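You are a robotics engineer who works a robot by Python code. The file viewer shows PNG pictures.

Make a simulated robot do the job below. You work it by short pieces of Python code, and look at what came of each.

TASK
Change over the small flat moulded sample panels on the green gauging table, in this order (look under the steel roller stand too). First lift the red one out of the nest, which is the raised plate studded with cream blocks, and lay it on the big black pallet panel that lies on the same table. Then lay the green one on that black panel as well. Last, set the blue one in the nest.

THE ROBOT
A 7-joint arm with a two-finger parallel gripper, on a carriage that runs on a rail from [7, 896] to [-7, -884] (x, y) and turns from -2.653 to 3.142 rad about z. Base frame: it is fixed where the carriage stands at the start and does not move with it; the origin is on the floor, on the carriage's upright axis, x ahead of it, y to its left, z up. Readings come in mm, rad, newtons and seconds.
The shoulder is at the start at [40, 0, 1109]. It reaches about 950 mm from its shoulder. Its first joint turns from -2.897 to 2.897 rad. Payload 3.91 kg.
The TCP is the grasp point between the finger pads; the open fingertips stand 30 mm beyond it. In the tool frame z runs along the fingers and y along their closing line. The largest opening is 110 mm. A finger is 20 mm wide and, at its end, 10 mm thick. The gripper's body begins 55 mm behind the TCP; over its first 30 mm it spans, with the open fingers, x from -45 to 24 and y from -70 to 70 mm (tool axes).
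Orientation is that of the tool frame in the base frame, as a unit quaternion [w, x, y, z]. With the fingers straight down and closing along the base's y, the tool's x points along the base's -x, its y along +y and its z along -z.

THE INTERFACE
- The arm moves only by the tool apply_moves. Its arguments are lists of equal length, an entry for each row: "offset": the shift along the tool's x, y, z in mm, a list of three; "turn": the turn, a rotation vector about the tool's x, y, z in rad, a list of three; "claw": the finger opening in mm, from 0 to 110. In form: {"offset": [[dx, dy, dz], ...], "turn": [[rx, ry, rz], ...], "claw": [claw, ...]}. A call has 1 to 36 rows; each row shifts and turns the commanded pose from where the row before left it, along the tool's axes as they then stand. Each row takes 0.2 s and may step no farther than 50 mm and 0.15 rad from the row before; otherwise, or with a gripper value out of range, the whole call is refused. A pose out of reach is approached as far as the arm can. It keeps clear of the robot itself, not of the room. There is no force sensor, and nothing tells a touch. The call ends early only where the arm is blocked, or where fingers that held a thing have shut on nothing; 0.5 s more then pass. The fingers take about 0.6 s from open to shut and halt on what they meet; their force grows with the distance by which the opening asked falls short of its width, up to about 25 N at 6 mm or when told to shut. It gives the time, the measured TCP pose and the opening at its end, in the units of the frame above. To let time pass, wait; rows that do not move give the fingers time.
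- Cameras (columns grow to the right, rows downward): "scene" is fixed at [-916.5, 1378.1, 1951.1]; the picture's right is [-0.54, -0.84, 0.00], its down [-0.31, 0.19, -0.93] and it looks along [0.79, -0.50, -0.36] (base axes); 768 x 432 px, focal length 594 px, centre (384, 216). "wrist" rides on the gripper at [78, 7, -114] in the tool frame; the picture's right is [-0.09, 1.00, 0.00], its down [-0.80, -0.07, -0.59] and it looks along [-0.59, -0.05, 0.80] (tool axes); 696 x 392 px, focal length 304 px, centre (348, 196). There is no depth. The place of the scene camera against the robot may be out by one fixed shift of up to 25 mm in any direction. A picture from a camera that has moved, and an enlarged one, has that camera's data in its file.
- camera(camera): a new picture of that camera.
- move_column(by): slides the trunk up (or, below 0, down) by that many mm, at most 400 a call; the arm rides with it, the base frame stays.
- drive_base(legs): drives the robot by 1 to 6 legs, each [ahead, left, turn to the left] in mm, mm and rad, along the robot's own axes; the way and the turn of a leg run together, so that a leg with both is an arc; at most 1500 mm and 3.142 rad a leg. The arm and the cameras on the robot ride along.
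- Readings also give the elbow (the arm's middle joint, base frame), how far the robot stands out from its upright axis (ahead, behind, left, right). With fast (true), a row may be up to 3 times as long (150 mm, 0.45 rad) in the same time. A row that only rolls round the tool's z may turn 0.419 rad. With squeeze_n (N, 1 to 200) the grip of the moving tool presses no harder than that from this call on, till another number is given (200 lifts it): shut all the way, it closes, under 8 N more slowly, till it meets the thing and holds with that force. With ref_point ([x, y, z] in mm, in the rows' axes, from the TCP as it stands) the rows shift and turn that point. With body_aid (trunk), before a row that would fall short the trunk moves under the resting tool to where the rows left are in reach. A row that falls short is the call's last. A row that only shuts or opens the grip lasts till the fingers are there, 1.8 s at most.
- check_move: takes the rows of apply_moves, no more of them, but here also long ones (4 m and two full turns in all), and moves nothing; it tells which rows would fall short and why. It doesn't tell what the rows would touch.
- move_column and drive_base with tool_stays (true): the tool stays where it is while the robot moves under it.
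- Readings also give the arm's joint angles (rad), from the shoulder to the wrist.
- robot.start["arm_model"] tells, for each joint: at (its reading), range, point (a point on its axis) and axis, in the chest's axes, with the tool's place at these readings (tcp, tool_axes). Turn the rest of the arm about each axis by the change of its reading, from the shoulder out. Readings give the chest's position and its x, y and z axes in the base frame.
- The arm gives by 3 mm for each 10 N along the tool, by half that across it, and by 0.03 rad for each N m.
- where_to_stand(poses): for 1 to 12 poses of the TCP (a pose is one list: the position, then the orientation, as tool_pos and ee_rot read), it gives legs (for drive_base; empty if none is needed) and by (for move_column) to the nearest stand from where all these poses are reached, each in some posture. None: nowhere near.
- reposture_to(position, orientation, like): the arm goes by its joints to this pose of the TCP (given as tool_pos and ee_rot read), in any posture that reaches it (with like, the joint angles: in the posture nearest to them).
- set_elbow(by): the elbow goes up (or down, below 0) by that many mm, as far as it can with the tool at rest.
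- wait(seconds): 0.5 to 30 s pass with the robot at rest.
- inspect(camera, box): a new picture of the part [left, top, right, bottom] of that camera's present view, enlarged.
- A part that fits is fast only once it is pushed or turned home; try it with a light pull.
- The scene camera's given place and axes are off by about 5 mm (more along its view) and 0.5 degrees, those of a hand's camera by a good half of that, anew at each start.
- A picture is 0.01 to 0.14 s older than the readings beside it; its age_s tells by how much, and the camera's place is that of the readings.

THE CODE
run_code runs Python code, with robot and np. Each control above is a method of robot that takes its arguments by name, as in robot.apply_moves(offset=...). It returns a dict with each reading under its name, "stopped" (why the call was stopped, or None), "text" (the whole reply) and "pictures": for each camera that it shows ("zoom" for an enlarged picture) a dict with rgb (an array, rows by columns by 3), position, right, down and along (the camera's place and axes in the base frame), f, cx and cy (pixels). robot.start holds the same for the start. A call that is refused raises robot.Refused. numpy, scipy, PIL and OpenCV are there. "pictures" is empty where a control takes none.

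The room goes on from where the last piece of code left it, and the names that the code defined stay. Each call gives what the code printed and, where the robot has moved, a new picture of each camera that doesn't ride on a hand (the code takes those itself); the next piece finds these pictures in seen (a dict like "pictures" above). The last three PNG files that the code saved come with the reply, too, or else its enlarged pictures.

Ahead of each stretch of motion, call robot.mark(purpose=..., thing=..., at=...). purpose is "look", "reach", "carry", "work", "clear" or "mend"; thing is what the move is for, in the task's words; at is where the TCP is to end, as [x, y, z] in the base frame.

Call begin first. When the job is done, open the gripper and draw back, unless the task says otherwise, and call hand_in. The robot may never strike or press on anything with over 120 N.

Request:
begin()

```text
The code runs in /workdir/runs/start0.
time_s: 0.0
tool_pos: [339.4, 41.1, 1461.7]
ee_rot: [0.001, 0.001, 1.0, -0.001]
grip_width: 109.8
joint angles: [-0.075, -0.14, 0.051, 1.304, 0.007, 1.976, 0.129]
elbow: [25.8, 1.4, 1489.9]
trunk travel left (down, up): [-554.0, 36.0]
robot x, y, heading: [-0.8, 0.6, 0.003]
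stands out: [383.0, 209.0, 1106.0, 1095.0]
chest position: [-0.3, -0.5, 1109.0]
chest axes: [[1.0, 0.0, 0.0], [0.0, 1.0, 0.0], [0.0, 0.0, 1.0]]
at 0 s; pictures: scene
```

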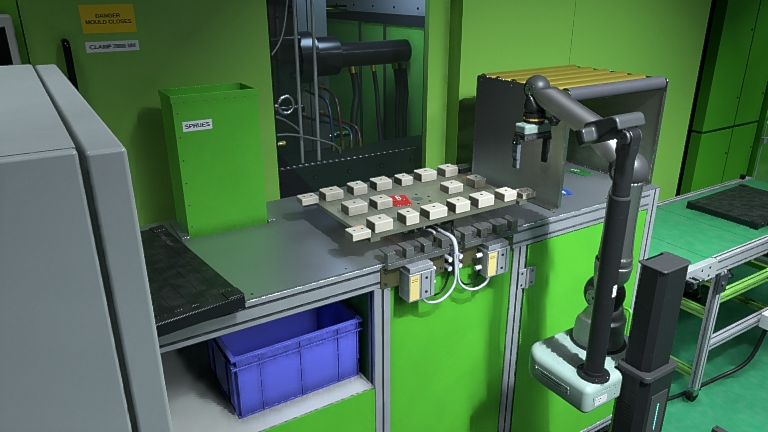

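```python
print(robot.start.keys())
print(robot.start['text'])
print(robot.start['arm_model'])
from PIL import Image
def save(p,name):
    Image.fromarray(np.asarray(p['rgb']).astype(np.uint8)).save(name)
z1=robot.inspect(camera='scene',box=[280,130,560,270])
z2=robot.inspect(camera='scene',box=[460,50,700,240])
w=robot.camera(camera='wrist')
print(z1['text']); print(w['text'])
save(z1['pictures']['zoom'],'a.png');save(z2['pictures']['zoom'],'b.png');save(w['pictures']['wrist'],'c.png')
for p in (z1['pictures']['zoom'],w['pictures']['wrist'],robot.start['pictures']['scene']):
    print({k:(v if k!='rgb' else v.shape) for k,v in p.items()})
```

```text
dict_keys(['stopped', 'text', 'time_s', 'tool_pos', 'ee_rot', 'grip_width', 'joint angles', 'elbow', 'trunk travel left (down, up)', 'robot x, y, heading', 'stands out', 'chest position', 'chest axes', 'pictures', 'arm_model'])
time_s: 0.0
tool_pos: [339.4, 41.1, 1461.7]
ee_rot: [0.001, 0.001, 1.0, -0.001]
grip_width: 109.8
joint angles: [-0.075, -0.14, 0.051, 1.304, 0.007, 1.976, 0.129]
elbow: [25.8, 1.4, 1489.9]
trunk travel left (down, up): [-554.0, 36.0]
robot x, y, heading: [-0.8, 0.6, 0.003]
stands out: [383.0, 209.0, 1106.0, 1095.0]
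chest position: [-0.3, -0.5, 1109.0]
chest axes: [[1.0, 0.0, 0.0], [0.0, 1.0, 0.0], [0.0, 0.0, 1.0]]
{'at': [-0.07487, -0.13893, 0.05114, 1.30394, 0.00768, 1.97641, 0.12846], 'range': [[-2.86234, 2.86234], [-1.46608, 2.05949], [-2.56563, 2.56563], [0.03491, 2.56563], [-2.86234, 2.86234], [-2.00713, 2.00713], [-3.00197, 3.00197]], 'point': [[40.0, 0.0, -160.0], [40.0, 0.0, 0.0], [24.3, -1.2, 112.9], [24.7, 0.8, 381.6], [114.8, 12.7, 461.8], [337.9, 41.6, 558.4], [337.9, 41.6, 488.4]], 'axis': [[0.0, 0.0, -1.0], [-0.0747, 0.9972, 0.0], [-0.1381, -0.0104, 0.9904], [-0.1252, 0.9921, -0.0071], [0.9112, 0.1178, 0.3947], [-0.1282, 0.9917, 0.0], [0.0, 0.0, -1.0]], 'slides': [False, False, False, False, False, False, False], 'tcp': [337.9, 41.6, 353.4], 'tool_axes': [[-1.0, -0.0001, 0.0], [-0.0001, 1.0, 0.0], [0.0, 0.0, -1.0]]}
2.74 times; it has an f, cx and cy of its own
taken
{'position': array([-916.5, 1378.1, 1951.1]), 'right': array([-0.535 , -0.8449,  0.    ]), 'down': array([-0.3065,  0.194 , -0.9319]), 'along': array([ 0.7873, -0.4985, -0.3627]), 'f': 1627.8, 'cx': 285.3, 'cy': 259.9, 'age_s': 0.035, 'rgb': (432, 768, 3)}
{'position': array([ 259.9,   48.2, 1575.6]), 'right': array([0.0867, 0.9962, 0.001 ]), 'down': array([ 0.8004, -0.0703,  0.5953]), 'along': array([ 0.5931, -0.0507, -0.8035]), 'f': 303.7, 'cx': 348.0, 'cy': 196.0, 'age_s': 0.047, 'rgb': (392, 696, 3)}
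{'position': array([-916.5, 1378.1, 1951.1]), 'right': array([-0.535 , -0.8449,  0.    ]), 'down': array([-0.3065,  0.194 , -0.9319]), 'along': array([ 0.7873, -0.4985, -0.3627]), 'f': 593.5, 'cx': 384.0, 'cy': 216.0, 'age_s': 0.035, 'rgb': (432, 768, 3)}
at 0 s; pictures: a.png, b.png, c.png
```

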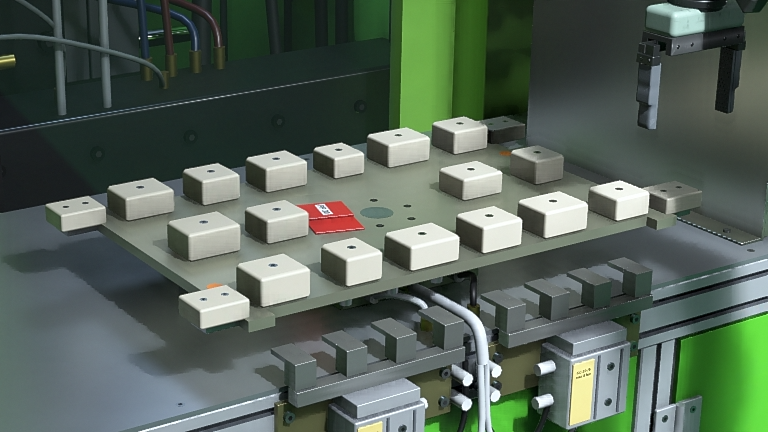

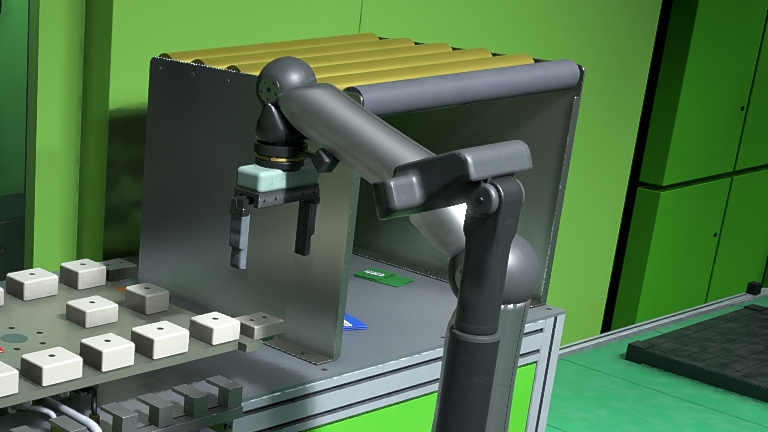

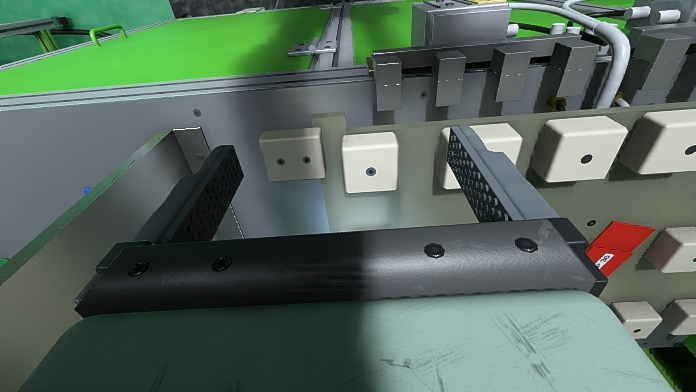

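```python
S0=robot.start['pictures']['scene']; W0=w['pictures']['wrist']
def zoom(cam,box,name=None):
    p=robot.inspect(camera=cam,box=box)['pictures']['zoom']
    if name: save(p,name)
    return p
def ray(p,u,v):
    d=np.array(p['along'])+np.array(p['right'])*(u-p['cx'])/p['f']+np.array(p['down'])*(v-p['cy'])/p['f']
    return np.array(p['position'],float),d/np.linalg.norm(d)
def onz(p,u,v,z):
    o,d=ray(p,u,v); return o+d*(z-o[2])/d[2]
def tri(*obs):
    A=np.zeros((3,3));b=np.zeros(3);R=[]
    for p,u,v in obs:
        o,d=ray(p,u,v);M=np.eye(3)-np.outer(d,d);A+=M;b+=M@o;R.append((o,M))
    x=np.linalg.solve(A,b)
    return x.round(1),[round(float(np.linalg.norm(M@(x-o))),1) for o,M in R]
def proj(p,X):
    d=np.array(X,float)-p['position'];z=d@p['along']
    return np.array([p['cx']+p['f']*(d@p['right'])/z,p['cy']+p['f']*(d@p['down'])/z]).round(1)
Zr=zoom('scene',[360,170,467,230],'a.png')
Zb=zoom('scene',[520,150,627,210],'b.png')
Zw=zoom('wrist',[520,190,696,290],'c.png')
```

```text
at 0 s; pictures: a.png, b.png, c.png
```

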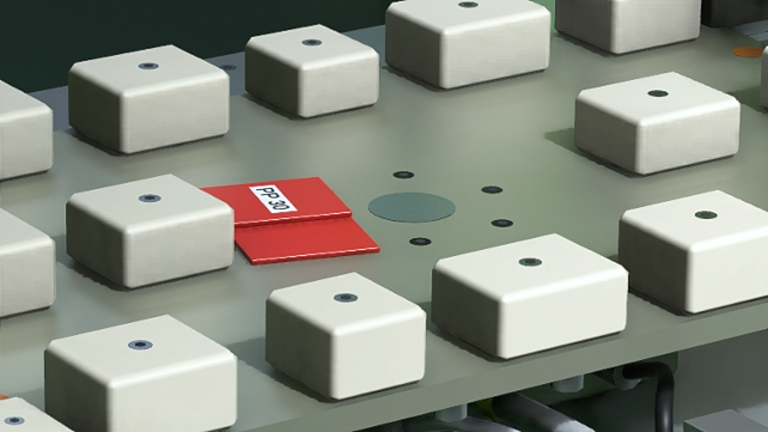

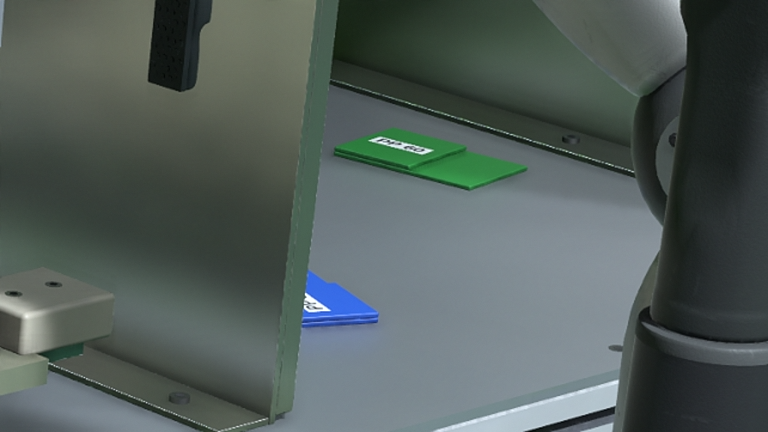

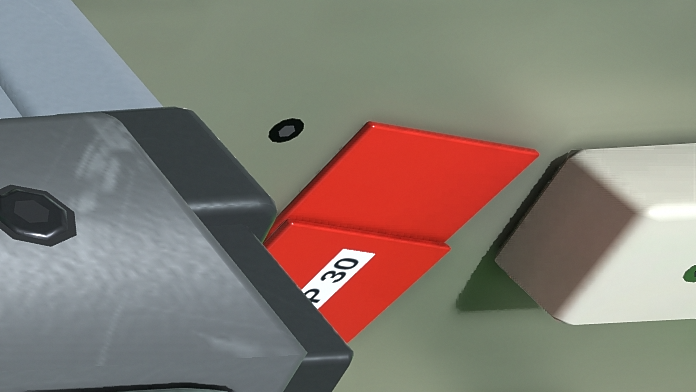

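```python
print(tri((Zr,380,249),(Zw,370,123)))
print(tri((Zr,253,261),(Zw,539,153)))
print(tri((Zr,351,212),(Zw,291,221)))
print('hole',tri((Zr,420,241),(Zw,286,130)))
Z1=z1['pictures']['zoom'];Z2=z2['pictures']['zoom']
print('block',tri((Z1,620,187),(W0,371,172)))
print('block',tri((Z1,490,215),(W0,586,159)))
print('block',tri((Z1,678,190),(W0,280,162)))
print('block',tri((Z1,663,194),(W0,306,160)))
Zw2=zoom('wrist',[0,60,348,256],'a.png')
Zw3=zoom('wrist',[348,0,696,196],'b.png')
Zk=zoom('scene',[130,190,400,342],'c.png')
```

```text
(array([ 533.6,  349.8, 1297.6]), [1.6, 1.6])
(array([ 549.8,  407. , 1298.6]), [1.1, 1.1])
(array([ 572.6,  338.7, 1301.1]), [1.6, 1.6])
hole (array([ 535.8,  326.4, 1296.1]), [1.6, 1.6])
block (array([ 418.9,   58.6, 1328.4]), [3.0, 3.0])
block (array([ 419.9,  256.9, 1330.7]), [2.2, 2.2])
block (array([ 409.8,  -30.6, 1311.6]), [3.4, 3.4])
block (array([ 409.6,   -4.7, 1311.2]), [2.9, 2.9])
at 0 s; pictures: a.png, b.png, c.png
```

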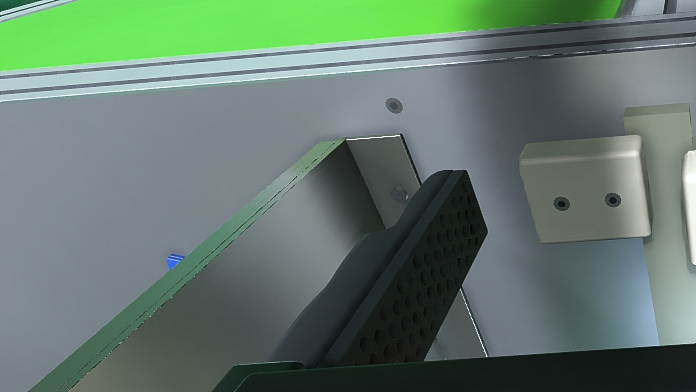

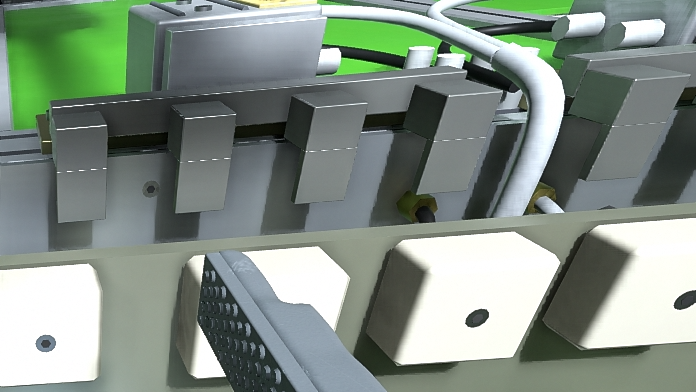

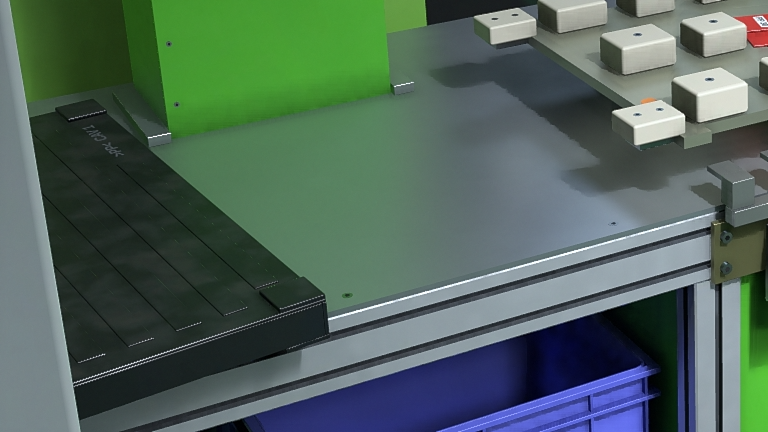

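```python
print('screw',tri((Z2,324,370),(Zw2,394,105)))
print('bolt',tri((Zb,179,398),(Zw2,399,195)))
print('flange inner corner',tri((Zb,268,417),(Zw2,346,139)))
print('blue corner',tri((Zb,378,315),(Zw2,168,255)))
Zs=zoom('scene',[460,55,680,179],'a.png')
Zt=zoom('scene',[500,170,680,271],'b.png')
Zu=zoom('scene',[0,0,330,400],'c.png')
```

```text
screw (array([ 384.2, -143.1, 1218.8]), [3.9, 3.9])
bolt (array([ 442.1, -160.8, 1224.1]), [3.6, 3.6])
flange inner corner (array([ 400.5, -178.1, 1224.3]), [3.6, 3.6])
blue corner (array([ 471.2, -335.9, 1227.6]), [3.3, 3.3])
at 0 s; pictures: a.png, b.png, c.png
```

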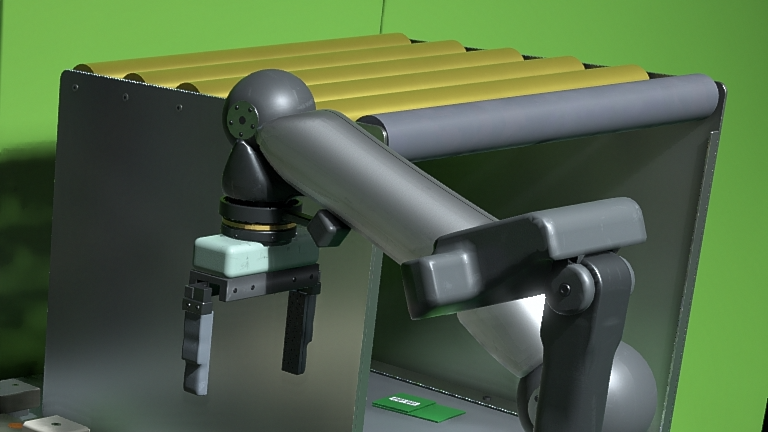

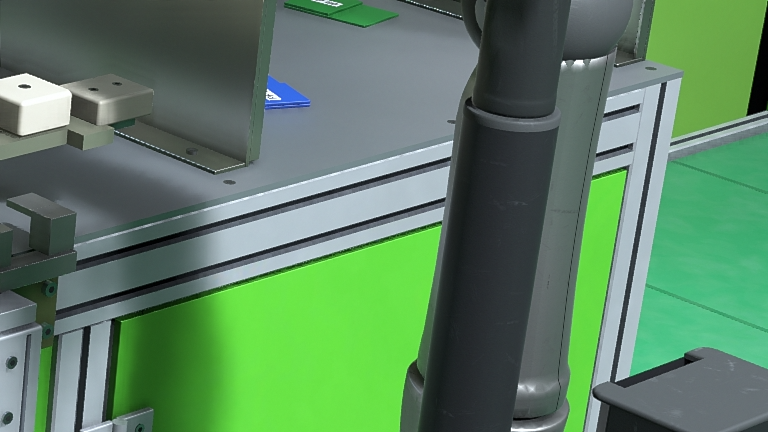

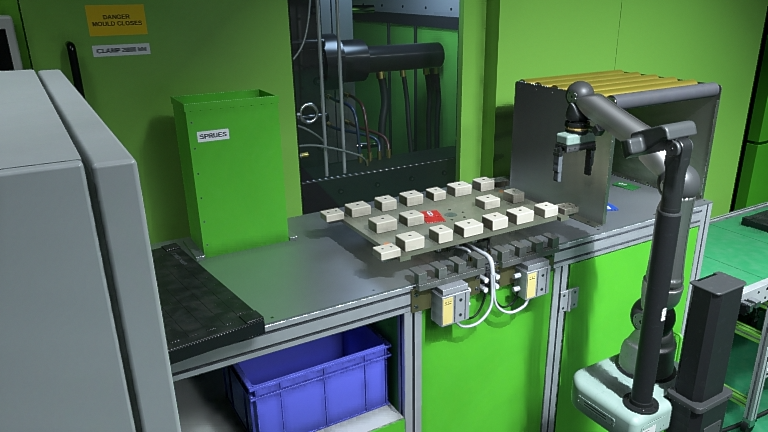

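```python
for X in ([339.4-10,41.1+65,1431.7],[339.4+10,41.1+65,1431.7],[339.4-10,41.1+55,1431.7],[339.4-10,41.1-55,1431.7],[339.4+10,41.1-55,1431.7],[339.4-10,41.1-65,1431.7]): print(X,proj(Zs,X),proj(Zb,X))
zt=1221
print('green',[onz(Zb,u,v,z).round() for u,v,z in [(334,148,zt+6),(395,127,zt+6),(527,167,zt+3),(470,187,zt+3)]])
print('blue',[onz(Zb,u,v,z).round() for u,v,z in [(378,313,zt+6),(304,319,zt+6),(338,283,zt+6),(310,271,zt+3)]])
print('table edge',[onz(Zt,u,v,zt).round() for u,v in [(80,246),(440,144),(683,73),(618,64),(642,60)]],[onz(Zk,u,v,zt).round() for u,v in [(330,318),(715,210)]])
print('far flange',[onz(Zb,u,v,zt).round() for u,v in [(332,82),(632,175),(335,60),(630,148)]])
print('black', [onz(Zk,u,v,z).round() for u,v,z in [(328,335,zt),(326,300,zt+30),(103,112,zt+30),(75,385,zt+30),(32,118,zt+30)]])
print('sprue bin',[onz(Zk,u,v,zt).round() for u,v in [(172,138),(390,95)]])
def onx(p,u,v,x):
    o,d=ray(p,u,v); return o+d*(x-o[0])/d[0]
def ony(p,u,v,y):
    o,d=ray(p,u,v); return o+d*(y-o[1])/d[1]
print('stand top',ony(Zs,386,120,-185).round(),ony(Zs,62,72,-180).round(),ony(Zs,388,162,-190).round(),onx(Zs,724,85,400).round())
print('chest etc')
Zg=zoom('scene',[500,60,660,180],'a.png')
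Zg2=zoom('scene',[480,200,768,432],'b.png')
Zg3=zoom('scene',[130,210,270,340],'c.png')
```

```text
[329.4, 106.1, 1431.7] [203.9 395.1] [-12.  132.8]
[349.4, 106.1, 1431.7] [187.7 389.6] [-45.4 121.4]
[329.4, 96.1, 1431.7] [212.3 393.4] [  5.2 129.2]
[329.4, -13.899999999999999, 1431.7] [301.4 374.6] [188.8  90.6]
[349.4, -13.899999999999999, 1431.7] [284.9 369.4] [154.8  79.9]
[329.4, -23.9, 1431.7] [309.3 373. ] [205.   87.2]
green [array([ 690., -544., 1227.]), array([ 700., -608., 1227.]), array([ 611., -617., 1224.]), array([ 602., -558., 1224.])]
blue [array([ 474., -335., 1227.]), array([ 488., -295., 1227.]), array([ 519., -355., 1227.]), array([ 547., -365., 1224.])]
table edge [array([ 349.,   62., 1221.]), array([ 351., -354., 1221.]), array([ 358., -696., 1221.]), array([ 405., -669., 1221.]), array([ 401., -698., 1221.])] [array([ 356.,  976., 1221.]), array([ 359.,  579., 1221.])]
far flange [array([ 801., -668., 1221.]), array([ 574., -664., 1221.]), array([ 835., -708., 1221.]), array([ 610., -707., 1221.])]
black [array([ 329.,  988., 1221.]), array([ 335.,  985., 1251.]), array([ 866., 1043., 1251.]), array([ 309., 1197., 1251.]), array([ 889., 1111., 1251.])]
sprue bin [array([ 826.,  983., 1221.]), array([ 817.,  735., 1221.])]
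stand top [ 412. -185. 1633.] [ 867. -180. 1624.] [ 408. -190. 1594.] [ 400. -692. 1627.]
chest etc
at 0 s; pictures: a.png, b.png, c.png
```

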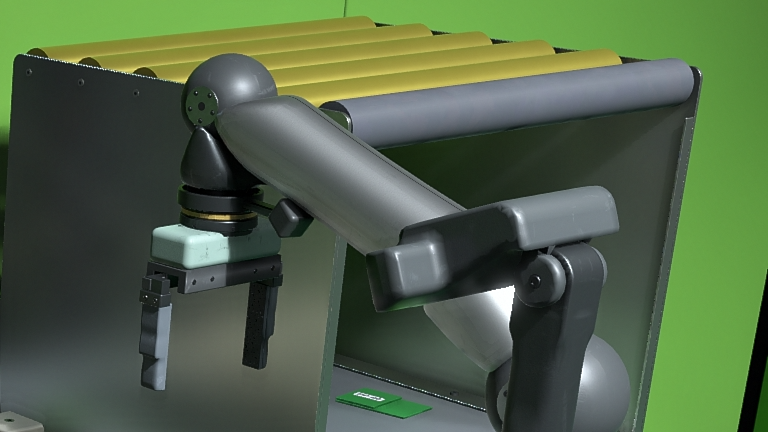

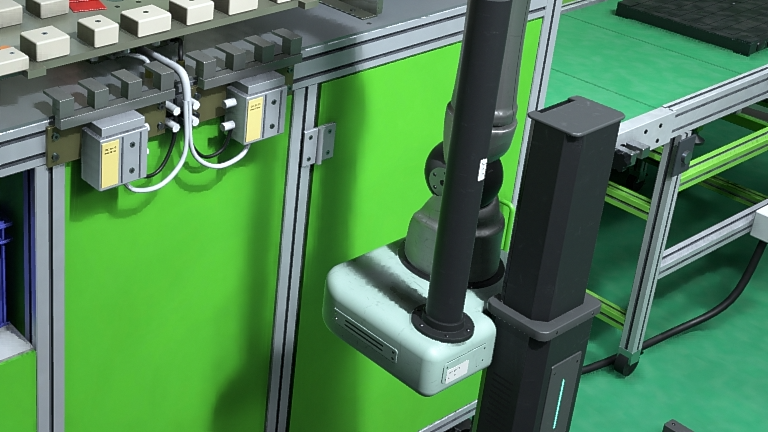

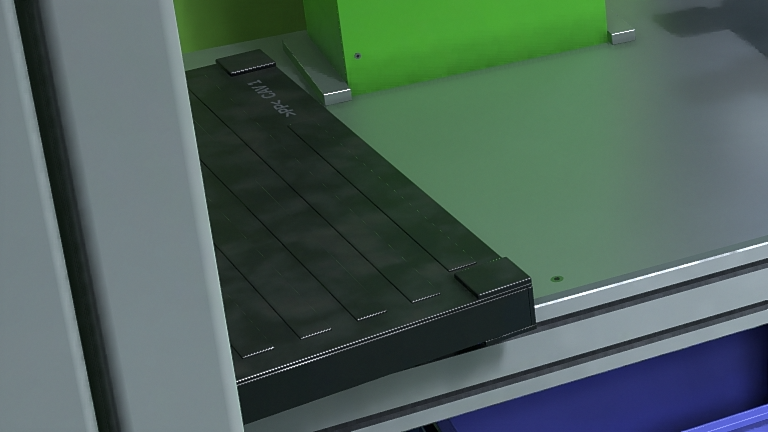

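```python
from scipy.spatial.transform import Rotation as Rot, Slerp
print('block screw',tri((Zr,149,198),(Zw,692,273)))
print('block foot wrist',[onz(Zw,u,v,1297).round() for u,v in [(497,261),(566,155)]])
print('block foot scene',[onz(Zr,u,v,1297).round() for u,v in [(127,291),(233,266),(68,258)]])
print('red scene',[onz(Zr,u,v,z).round() for u,v,z in [(380,249,1299),(253,261,1299),(319,177,1302),(351,212,1302)]])
def Rdown(yaw):
    return Rot.from_euler('z',yaw)*Rot.from_matrix(np.diag([-1.,1,-1]))
def quat(R):
    q=R.as_quat(); return [q[3],q[0],q[1],q[2]]
def toR(q): return Rot.from_quat([q[1],q[2],q[3],q[0]])
d2r=np.pi/180
for P in ([[595,363,1327,-16],[595,363,1385,-16]],[[600,1110,1282,6],[600,1110,1340,6]],[[660,-581,1252,7],[660,-581,1300,7]],[[520,-320,1252,-22],[520,-320,1300,-22]]):
    r=robot.where_to_stand(poses=[list(p[:3])+quat(Rdown(p[3]*d2r)) for p in P]); print(r['text'])
AM=robot.start['arm_model']
def fk(q,chest=np.array([0,0,1109.])):
    pts=np.array(AM['point']+[AM['tcp']],float);ax=np.array(AM['axis'],float);T=np.array(AM['tool_axes'],float)
    for i in range(7):
        R=Rot.from_rotvec(ax[i]/np.linalg.norm(ax[i])*(q[i]-AM['at'][i]))
        pts[i+1:]=pts[i]+R.apply(pts[i+1:]-pts[i]); 
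        if i<6: ax[i+1:]=R.apply(ax[i+1:])
        T=R.apply(T)
    return pts+chest,T
for q4 in (0.035,0.2,0.4,0.6):
    p,_=fk([0,0,0,q4,0,0,0]); print(q4,np.linalg.norm(p[5]-p[1]))
```

```text
block screw (array([ 577.4,  443.8, 1326.7]), [1.1, 1.1])
block foot wrist [array([ 601.,  419., 1297.]), array([ 552.,  417., 1297.])]
block foot scene [array([ 554.,  470., 1297.]), array([ 556.,  414., 1297.]), array([ 603.,  471., 1297.])]
red scene [array([ 534.,  350., 1299.]), array([ 552.,  406., 1299.]), array([ 622.,  324., 1302.]), array([ 574.,  338., 1302.])]
legs: None
by: None
legs: None
by: None
legs: None
by: None
legs: [[-1.9, -232.8, 0.0]]
by: 0.0
0.035 741.2189340249325
0.2 743.8688882648378
0.4 740.302796774519
0.6 729.3452793326318
at 0 s; pictures: scene
```

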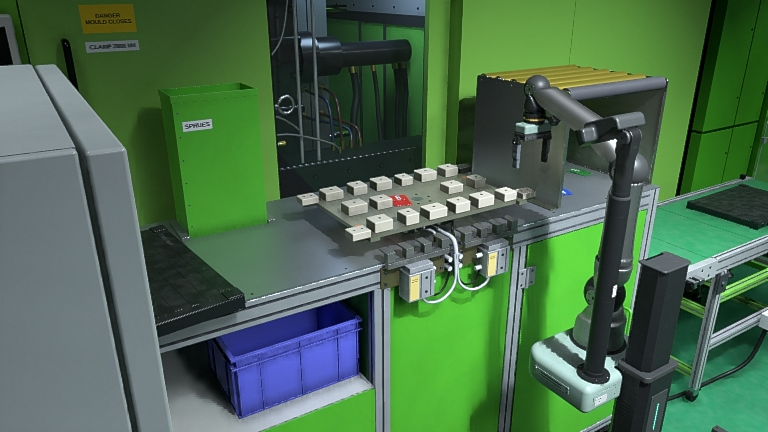

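```python
cur=robot.start
def pose(r=None):
    r=r or cur
    return np.array(r['tool_pos'],float),toR(r['ee_rot'])
def rows_from(p0,R0,poses):
    off=[];tr=[]
    for p,R in poses:
        off.append(R0.inv().apply(np.array(p,float)-p0).tolist());tr.append((R0.inv()*R).as_rotvec().tolist());p0=np.array(p,float);R0=R
    return off,tr
def chk(poses):
    o,t=rows_from(*pose(),poses)
    return robot.check_move(offset=o,turn=t,claw=[80]*len(o))['text']
for p in ([595,0,1327,-16],[595,0,1360,-16],[595,0,1385,-16],[660,0,1252,7],[660,0,1290,7],[600,214,1282,6],[550,204,1282,6],[550,204,1340,6],[470,204,1340,6]):
    print(p,chk([(p[:3],Rdown(p[3]*d2r))]))
for P in ([[595,363,1327,-16]],[[550,1100,1282,6]],[[660,-581,1252,7]]):
    r=robot.where_to_stand(poses=[list(p[:3])+quat(Rdown(p[3]*d2r)) for p in P]); print(r['text'])
```

```text
[595, 0, 1327, -16] every row is in reach
[595, 0, 1360, -16] every row is in reach
[595, 0, 1385, -16] every row is in reach
[660, 0, 1252, 7] every row is in reach
[660, 0, 1290, 7] every row is in reach
[600, 214, 1282, 6] every row is in reach
[550, 204, 1282, 6] every row is in reach
[550, 204, 1340, 6] every row is in reach
[470, 204, 1340, 6] every row is in reach
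legs: [[2.4, 292.1, 0.0]]
by: 0.0
legs: [[7.3, 900.0, 0.0]]
by: 0.0
legs: None
by: None
at 0 s; pictures: scene
```

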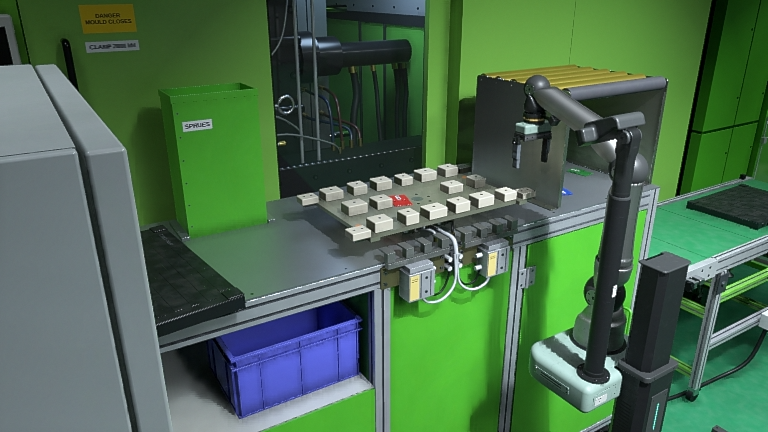

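```python
robot.mark(purpose='reach',thing='red sample panel',at=[598,362,1328])
cur=robot.drive_base(legs=[[2.9,360,0]])
print(cur['text'])
W1=robot.camera(camera='wrist')['pictures']['wrist'];save(W1,'a.png')
W1z=zoom('wrist',[174,100,522,296],'b.png')
```

```text
time_s: 2.5
tool_pos: [341.7, 404.2, 1462.1]
ee_rot: [0.001, 0.003, 1.0, 0.0]
grip_width: 109.8
joint angles: [-0.075, -0.14, 0.051, 1.304, 0.007, 1.976, 0.129]
elbow: [27.5, 364.1, 1486.9]
trunk travel left (down, up): [-554.0, 36.0]
robot x, y, heading: [3.5, 365.5, -0.004]
stands out: [383.0, 209.0, 742.0, 1459.0]
chest position: [2.7, 363.5, 1108.5]
chest axes: [[1.0, -0.0047, -0.0003], [0.0047, 1.0, -0.0002], [0.0003, 0.0002, 1.0]]
at 3 s; pictures: scene, a.png, b.png
```

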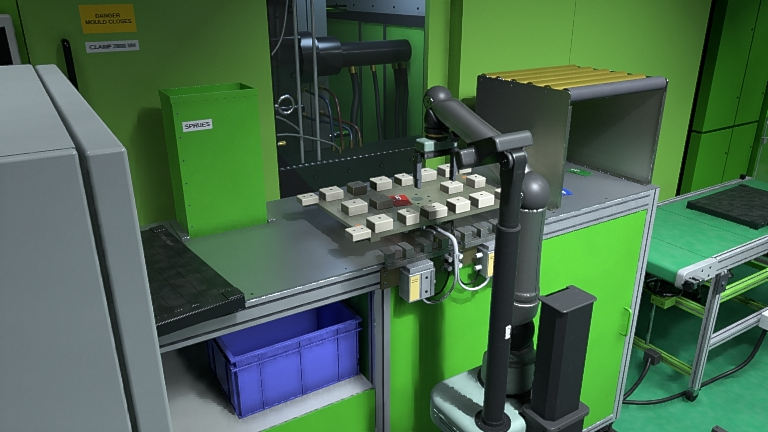

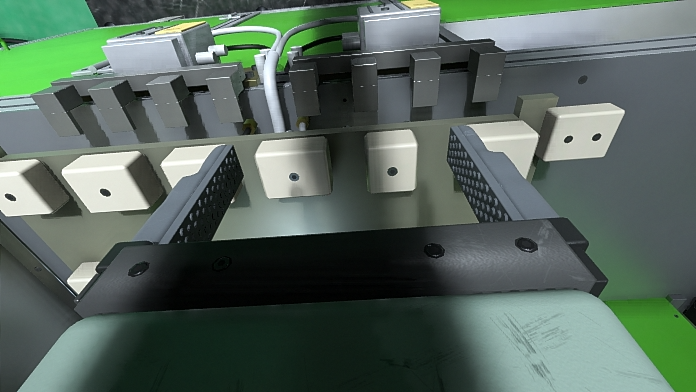

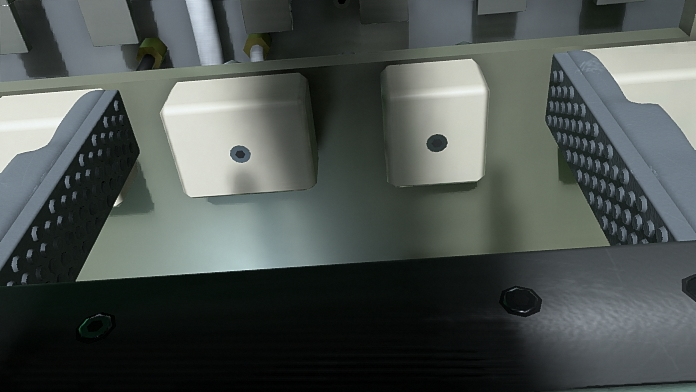

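```python
print(tri((W0,690,150),(W1,294,177)), tri((Zr,530,261),(W1,294,177)), tri((Zr,530,261),(W0,690,150)))
print(tri((W0,371,172),(W1,10,197)))
print(tri((Zr,345,297),(W1z,437,143)))
print('table screw',tri((Zk,613,224),(W1,583,80)))
Zs2=zoom('scene',[470,60,690,225],'a.png')
Zgr=zoom('scene',[550,155,614,200],'b.png')
```

```text
(array([ 416.2,  344.7, 1331.1]), [0.3, 0.3]) (array([ 423.2,  346.2, 1326.1]), [4.4, 4.4]) (array([ 420.7,  351.9, 1327.2]), [2.2, 2.2])
(array([ 413.7,   56.9, 1331.8]), [0.1, 0.1])
(array([ 424.6,  441.2, 1327.8]), [3.8, 3.8])
table screw (array([ 391.6,  673.1, 1214.4]), [3.3, 3.3])
at 3 s; pictures: a.png, b.png
```

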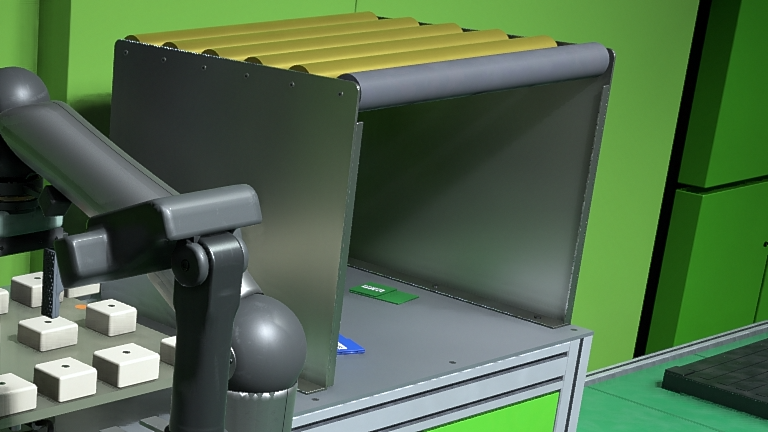

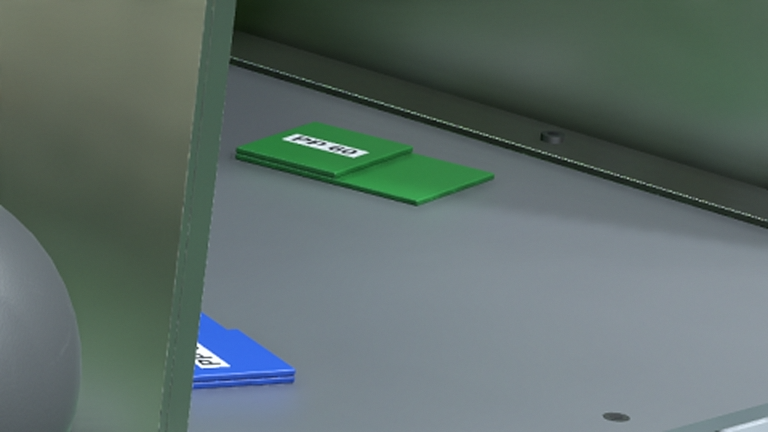

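```python
def fillet(pts,r=40,n=12):
    pts=[np.array(p,float) for p in pts];out=[pts[0]]
    for a,b,c in zip(pts,pts[1:],pts[2:]):
        la=np.linalg.norm(b-a);lc=np.linalg.norm(c-b)
        p=b+(a-b)/la*min(r,la*.5);q=b+(c-b)/lc*min(r,lc*.5)
        out+=[(1-t)**2*p+2*t*(1-t)*b+t*t*q for t in np.linspace(0,1,n)]
    out.append(pts[-1]);return np.array(out)
def plan(way,R1=None,step=40,r=40,turn_span=(0,1),nmin=2):
    p0,R0=pose();R1=R0 if R1 is None else R1
    P=fillet([p0]+list(way),r);s=np.r_[0,np.cumsum(np.linalg.norm(np.diff(P,axis=0),axis=1))]
    rv=(R0.inv()*R1).as_rotvec()
    for n in range(nmin,37):
        v=np.minimum(1,np.minimum(np.arange(1,n+1),np.arange(n,0,-1))/2.5);u=np.cumsum(v)/v.sum()
        f=np.clip((u-turn_span[0])/(turn_span[1]-turn_span[0]),0,1)
        poses=[(np.array([np.interp(x*s[-1],s,P[:,k]) for k in range(3)]),R0*Rot.from_rotvec(rv*g)) for x,g in zip(u,f)]
        o,t=rows_from(p0,R0,poses)
        if max(np.linalg.norm(o,axis=1))<=step and max(np.linalg.norm(t,axis=1))<=0.12: break
    return o,t,u
claw_now=110
def go(way,R1=None,claw=None,dry=False,claw_span=(0,1),extra={},**k):
    global cur,claw_now
    o,t,u=plan(way,R1,**k)
    c1=claw_now if claw is None else claw
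    cl=[float(claw_now+(c1-claw_now)*np.clip((x-claw_span[0])/(claw_span[1]-claw_span[0]),0,1)) for x in u]
    # opening changes under 3 mm are not made: hold back small steps
    last=claw_now
    for i in range(len(cl)):
        if abs(cl[i]-c1)<3.5: cl[i]=float(c1)
        elif abs(cl[i]-last)<3.5: cl[i]=float(last)
        last=cl[i]
    c=robot.check_move(offset=o,turn=t,claw=cl)['text']
    if dry or 'every row is in reach' not in c:
        print('NOT MOVED',len(o),c);return False
    cur=robot.apply_moves(offset=o,turn=t,claw=cl,**extra);claw_now=c1
    show();return True
def show():
    p,R=pose();E=(R*Rdown(0).inv()).as_euler('xyz',degrees=True)
    print('stopped',cur['stopped'],'| pos',p,'| rpy',E.round(2),'| grip',cur['grip_width'],'| q',cur['joint angles'],'| elbow',cur['elbow'],'| trunk',cur['trunk travel left (down, up)'],'| base',cur['robot x, y, heading'])
def wpic(name=None):
    p=robot.camera(camera='wrist')['pictures']['wrist']
    if name: save(p,name)
    return p
robot.mark(purpose='reach',thing='red sample panel',at=[594,361,1378])
go([[594,361,1378]],Rdown(-16*d2r),claw=74)
W2=wpic('a.png');W2z=zoom('wrist',[218,40,478,186],'b.png')
```

```text
stopped None | pos [ 594.2  361.5 1376.5] | rpy [ -0.13   0.1  -15.74] | grip 74.0 | q [-0.005, 0.552, -0.016, 0.639, 0.01, 1.957, 0.267] | elbow [275.7, 364.7, 1413.1] | trunk [-554.0, 36.0] | base [1.1, 362.4, -0.005]
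at 5 s; pictures: scene, a.png, b.png
```

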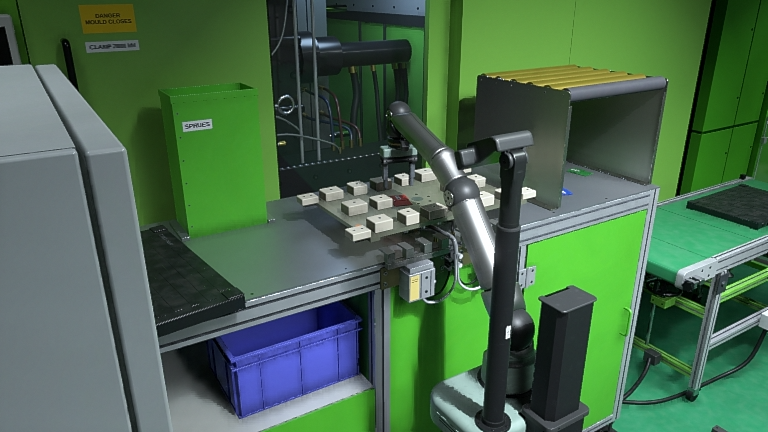

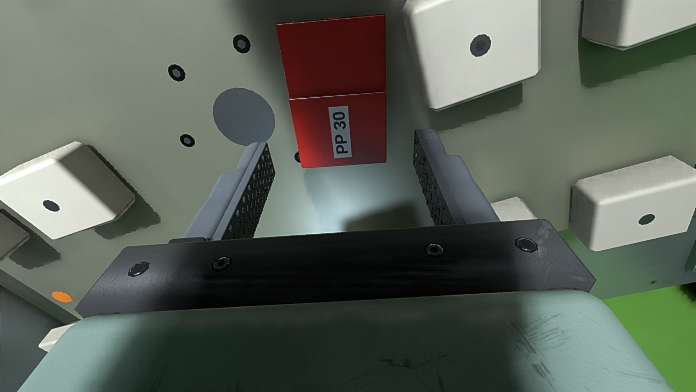

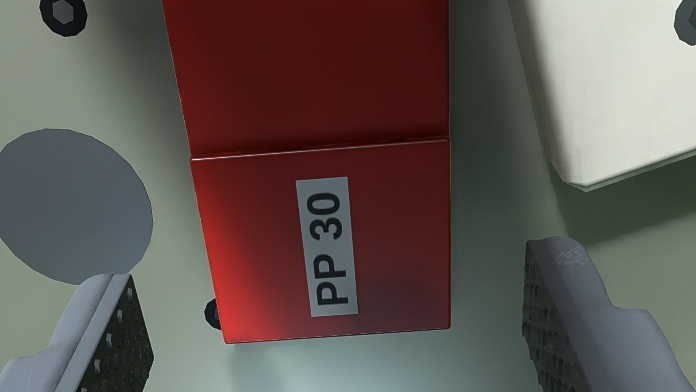

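```python
P2,R2=pose()
for X in ([10,-37,30],[-10,-37,30],[10,37,30],[-10,37,30],[10,-47,30],[10,47,30]): print(X,proj(W2z,P2+R2.apply(X)))
W2a=zoom('wrist',[200,0,432,130],'a.png')
W2l=zoom('wrist',[205,125,321,190],'b.png')
W2r=zoom('wrist',[375,115,491,180],'c.png')
print(tri((Zw,370,123),(W2,277,24)),tri((Zw,539,153),(W2,385,15)),tri((Zw,286,130),(W2z,63,11)),tri((Zw,692,273),(W2,480.5,45.5)))
print(tri((Zw,291,221),(W2z,191,159)),tri((Zw,450,247),(W2z,450,139)))
```

```text
[10, -37, 30] [156.6 278.5]
[-10, -37, 30] [178.3 364.5]
[10, 37, 30] [538.1 246.9]
[-10, 37, 30] [533.3 337.2]
[10, -47, 30] [106.5 282.6]
[10, 47, 30] [591.1 242.6]
(array([ 527.8,  344.5, 1301. ]), [0.4, 0.4]) (array([ 544.5,  401.1, 1302.1]), [0.2, 0.2]) (array([ 529.4,  320.7, 1300.2]), [0.3, 0.3]) (array([ 570.6,  438.1, 1329.8]), [1.4, 1.4])
(array([ 566.1,  333. , 1304.7]), [0.0, 0.0]) (array([ 583. ,  390. , 1304.8]), [0.2, 0.2])
at 5 s; pictures: a.png, b.png, c.png
```

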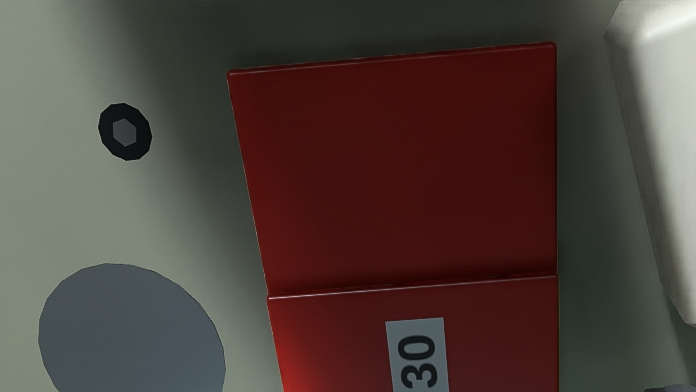

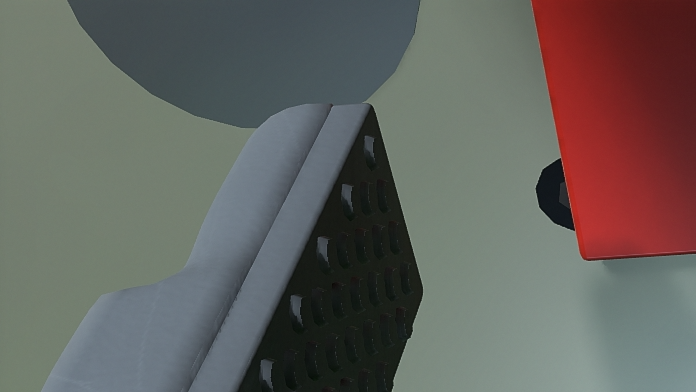

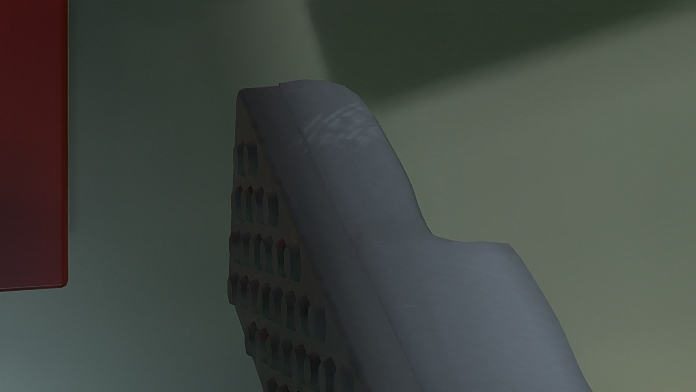

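```python
from scipy.optimize import least_squares
# nominal wrist mount
def camR(p): return np.array([p['right'],p['down'],p['along']],float).T
Mt=R2.inv().apply(W2['position']-P2);MR=R2.inv().as_matrix()@camR(W2);print(Mt,MR.T)
P0_,R0_=pose(robot.start);print(R0_.inv().apply(W0['position']-P0_),(R0_.inv().as_matrix()@camR(W0)).T)
def is_scene(p): return p['position'][0]<-900
def key(p): return tuple(np.round(np.array(p['position'])/1.0,1))
def corr(p,x,dp=None):
    e=x[6:12] if is_scene(p) else x[:6]
    C=camR(p);q=dict(p);pos=np.array(p['position'])+C@e[:3];C=C@Rot.from_rotvec(e[3:]).as_matrix()
    if dp is not None:
        pos=pos+dp[:3];C=Rot.from_rotvec(dp[3:]).as_matrix()@C
    q['position']=pos;q['right'],q['down'],q['along']=C.T;return q
def prj(p,X):
    d=np.array(X,float)-p['position'];z=d@p['along']
    return np.array([p['cx']+p['f']*(d@p['right'])/z,p['cy']+p['f']*(d@p['down'])/z])
F={'r1':[(Zr,380,249),(Zw,370,123),(W2a,228,73)],
'r2':[(Zr,253,261),(Zw,539,153),(W2a,556,45)],
'r3':[(Zr,351,212),(Zw,291,221),(W2a,268,298)],
'r4':[(Zw,450,247),(W2a,557,276)],
'r5':[(Zr,319,177),(W2l,583,261)],
'h1':[(Zr,420,241),(Zw,286,130),(W2a,125,132)],
'h2':[(Zr,502,223),(W2,176.5,73)],
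'h3':[(Zr,492,189.5),(W2,187.5,140.5)],
'b0':[(Zr,149,198),(Zw,692,273),(W2,480.5,45.5)],
'b1':[(Zr,657,93),(W2,50,206)],
'b2':[(Z1,620,187),(W0,371,172),(W1,10,197)],
'b3':[(Zr,706,215),(Zw3,477,318)],
'b4':[(Zr,530,261),(Zw3,686,299),(W1z,240,154)],
'b5':[(Zr,345,297),(W1z,437,143)],
'b6':[(Z1,678,190),(Zw2,562,204)],
'b7':[(Z1,663,194),(Zw2,613,200)],
'b8':[(Z1,211,171),(W2,647,219)],
't1':[(Zt,229,182),(Zw2,394,105)],
't2':[(Zk,613,224),(W1,583,80)],
'bolt':[(Zb,179,396),(Zw2,399,195)],
'blue':[(Zb,378,313),(Zw2,167,258)]}
FG=[(W1z,109.8,-1,1,118,91),(W1z,109.8,-1,-1,140,152),(W1z,109.8,1,1,554,53),(W1z,109.8,1,-1,546,120),
(W2l,74,-1,1,373,103),(W2l,74,-1,-1,424,292),(W2r,74,1,1,238,88),(W2r,74,1,-1,227,300)]
def ba():
    global CAL,PTS,DP
    names=list(F);keys=sorted({key(p) for n in names for p,_,_ in F[n] if not is_scene(p)})
    nk=len(keys)
    x0=np.r_[np.zeros(12),10,1.3,30,np.zeros(6*nk),np.concatenate([tri(*F[n])[0] for n in names])]
    def res(x):
        r=[x[:3]/2.5,x[3:6]/.004,x[6:9]/12,x[9:12]/.008,[(x[12]-10)/.5,(x[13]-1.3)/1,(x[14]-30)/.4]]
        dp={k:x[15+6*i:21+6*i] for i,k in enumerate(keys)}
        for d in dp.values(): r+=[d[:3]/.5,d[3:]/.002]
        X=x[15+6*nk:].reshape(-1,3);cache={}
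        for n,Xi in zip(names,X):
            for p,u,v in F[n]:
                if id(p) not in cache: cache[id(p)]=corr(p,x,dp.get(key(p)))
                r.append((prj(cache[id(p)],Xi)-[u,v])/1.2)
        for p,g,sy,sx,u,v in FG:
            q=dict(p);q['position']=Mt;q['right'],q['down'],q['along']=MR.T
            r.append((prj(corr(q,x),[sx*x[12],sy*(g/2+x[13]),x[14]])-[u,v])/(1+p['f']/1000))
        return np.concatenate(r)
    s=least_squares(res,x0,loss='soft_l1',x_scale='jac');x=s.x
    sd=np.sqrt(np.diag(np.linalg.inv(s.jac.T@s.jac)))
    CAL=x[:12];DP={k:x[15+6*i:21+6*i] for i,k in enumerate(keys)}
    PTS=dict(zip(names,x[15+6*nk:].reshape(-1,3)))
    print('cost',round(s.cost,1),'wrist',x[:3].round(1),(x[3:6]/d2r).round(2),'scene',x[6:9].round(1),(x[9:12]/d2r).round(2),'finger',x[12:15].round(1))
    for n,e in zip(names,sd[15+6*nk:].reshape(-1,3)): print(n,PTS[n].round(1),e.round(1))
def C(p): return corr(p,CAL,DP.get(key(p)))
ba()
print(onz(C(W2r),68,286,PTS['r4'][2]))
```

```text
[  78.54995184    6.43519242 -114.38091346] [[-0.08879807  0.99604827 -0.00169672]
 [-0.80253563 -0.07249791 -0.59210851]
 [-0.58986329 -0.05131687  0.80581226]]
[  79.28584064    6.71324156 -114.07259908] [[-0.08471125  0.99636759 -0.00282116]
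 [-0.80172904 -0.06988673 -0.59355768]
 [-0.59159032 -0.04790703  0.8047833 ]]
cost 30.1 wrist [3.4 0.4 2.1] [-0.19  0.04  0.03] scene [13.1  0.7  4.3] [ 0.1  -0.25  0.19] finger [ 9.8  0.9 30. ]
r1 [ 530.6  347.2 1301.8] [1.  0.6 1.8]
r2 [ 547.3  403.7 1302.8] [1.1 0.7 1.9]
r3 [ 568.8  336.1 1305.4] [1.  0.7 1.9]
r4 [ 585.2  392.2 1306.1] [1.1 0.7 2. ]
r5 [ 615.4  322.2 1306.2] [1.3 0.8 2.1]
h1 [ 532.4  324.  1300.4] [1.  0.6 1.8]
h2 [ 532.1  279.1 1300.3] [1.2 0.9 1.9]
h3 [ 570.5  256.7 1300.7] [1.4 1.2 2. ]
b0 [ 574.   440.2 1330.6] [1.2 0.8 2. ]
b1 [ 569.6  162.5 1331.1] [1.4 1.4 2. ]
b2 [ 416.5   60.4 1331.2] [1.5 1.2 2.3]
b3 [ 418.   255.6 1333.8] [1.1 0.7 1.8]
b4 [ 418.7  348.6 1331. ] [1.1 0.7 1.8]
b5 [ 419.8  441.7 1333.6] [1.4 0.9 2. ]
b6 [ 407.   -26.6 1315.5] [1.9 1.2 2.9]
b7 [ 407.1   -1.4 1315.2] [1.8 1.1 2.8]
b8 [ 650.1  482.5 1388.8] [2.2 1.5 2.3]
t1 [ 383.8 -140.4 1221.1] [1.9 1.9 3. ]
t2 [ 390.4  669.8 1219.5] [1.8 1.5 2.5]
bolt [ 440.6 -156.8 1227.6] [2.2 2.1 2.9]
blue [ 475.5 -338.2 1226.6] [3.4 4.5 4. ]
[ 631.90840064  378.75171606 1306.08157269]
at 5 s; pictures: none, as the robot has not moved
```

```python
del F['b8'];ba()
c4=[PTS['r1'],PTS['r2'],PTS['r5'],onz(C(W2r),68,286,PTS['r4'][2])]
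cen=np.mean(c4,0);dv=(c4[2]+c4[3]-c4[0]-c4[1])[:2];yaw=np.arctan2(dv[1],dv[0]);es=np.array([np.cos(yaw),np.sin(yaw),0]);et=np.array([-es[1],es[0],0])
print(cen,yaw/d2r)
def st(X): return np.round([(X-cen)@es,(X-cen)@et,X[2]],1)
for u,v,z in [(585,190,1328),(551,165,1300.5),(510,0,1300.5),(696,155,1328)]: print('block',onz(C(W2z),u,v,z).round(1),st(onz(C(W2z),u,v,z)))
print('block near',st(onz(C(W2a),606,35,1300.5)))
def toolcam(p):
    q=dict(p);q['position']=Mt;q['right'],q['down'],q['along']=MR.T;return corr(q,CAL)
for u,v in [(238,88),(345,85),(385,130),(433,235),(510,244),(588,390)]: print('finger',onx(toolcam(W2r),u,v,9).round(1))
print('far blocks',[onz(C(W2),u,v,1331).round() for u,v in [(647,219),(520,200),(497,205),(597,203)]])
```

```text
cost 13.0 wrist [3.4 0.5 2.1] [-0.14  0.04  0.03] scene [11.6  0.5  4.7] [ 0.08 -0.2   0.12] finger [ 9.8  0.9 30. ]
r1 [ 530.6  347.1 1301.4] [1.  0.6 1.8]
r2 [ 547.3  403.8 1302.3] [1.  0.7 1.9]
r3 [ 568.9  336.1 1305. ] [1.  0.7 1.9]
r4 [ 585.4  392.3 1305.6] [1.1 0.7 2. ]
r5 [ 615.7  322.1 1305.6] [1.3 0.8 2.1]
h1 [ 532.4  323.9 1300.1] [1.  0.6 1.8]
h2 [ 532.1  279.1 1300. ] [1.2 1.  1.9]
h3 [ 570.5  256.6 1300.3] [1.4 1.2 2. ]
b0 [ 574.   440.2 1330.1] [1.2 0.8 2. ]
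b1 [ 569.6  162.5 1330.8] [1.4 1.4 2. ]
b2 [ 416.4   60.3 1331.1] [1.5 1.2 2.3]
b3 [ 418.1  255.6 1333.6] [1.1 0.7 1.8]
b4 [ 418.7  348.6 1330.7] [1.1 0.7 1.8]
b5 [ 419.9  441.7 1333.2] [1.4 0.9 2. ]
b6 [ 406.9  -26.6 1315.5] [1.9 1.2 2.9]
b7 [ 407.    -1.4 1315.2] [1.8 1.1 2.8]
t1 [ 383.5 -140.4 1221.4] [1.9 1.9 3. ]
t2 [ 390.1  669.9 1219.1] [1.8 1.5 2.5]
bolt [ 440.2 -156.8 1227.9] [2.2 2.1 2.9]
blue [ 474.9 -337.7 1227.2] [3.4 4.5 3.9]
[ 581.44841504  362.95714919 1303.70151464] -16.43657273609504
block [ 597.5  415.3 1328. ] [5.000e-01 5.470e+01 1.328e+03]
block [ 601.2  413.  1300.5] [   4.8   53.6 1300.5]
block [ 563.8  412.6 1300.5] [ -31.    42.6 1300.5]
block [ 598.2  437.4 1328. ] [  -5.    76.1 1328. ]
block near [ -44.9   38.6 1300.5]
finger [ 9.  38.2 31.8]
finger [ 9.  47.  30.6]
finger [ 9.  48.1 21.7]
finger [ 9.  47.4  4.3]
finger [ 9.  52.3  2.2]
finger [  9.   51.6 -16.7]
far blocks [array([ 724.,  535., 1331.]), array([ 675.,  454., 1331.]), array([ 674.,  440., 1331.]), array([ 696.,  502., 1331.])]
at 5 s; pictures: none, as the robot has not moved
```

```python
G=cen+16*es
robot.mark(purpose='reach',thing='red sample panel',at=[G[0],G[1],1331])
go([[G[0],G[1],1360],[G[0],G[1],1336]],Rdown(yaw),claw=70,claw_span=(0,.3),turn_span=(0,.5),step=20)
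P3,R3=pose()
W3=wpic('a.png');W3a=zoom('wrist',[190,10,430,145],'b.png');W3b=zoom('wrist',[220,95,460,230],'c.png')
print(R3.inv().apply(W3['position']-P3))
for n in ('r1','r2','r3','r4','r5','h1'): print(n,proj(C(W3a),PTS[n]),proj(C(W3b),PTS[n]))
for n in ('h2','h3','b0','b1'): print(n,proj(C(W3),PTS[n]))
```

```text
stopped None | pos [ 595.7  358.1 1335.9] | rpy [ -0.03   0.23 -16.21] | grip 70.2 | q [-0.002, 0.482, -0.019, 0.871, 0.01, 1.792, 0.269] | elbow [251.7, 365.6, 1426.2] | trunk [-554.0, 36.0] | base [1.1, 362.4, -0.005]
[  77.99946649    6.23674265 -115.19555663]
r1 [210.4  52.8] [ 123.4 -193.7]
r2 [610.2  14.6] [ 523.2 -231.9]
r3 [265.1 316.8] [178.1  70.3]
r4 [607.2 289.2] [520.2  42.7]
r5 [314.7 545.2] [227.7 298.7]
h1 [ 89.3 124.7] [   2.3 -121.8]
h2 [142.7  88.6]
h3 [161.1 167. ]
b0 [525.9  60.1]
b1 [ -2.7 247.1]
at 6 s; pictures: scene, a.png, b.png, c.png
```

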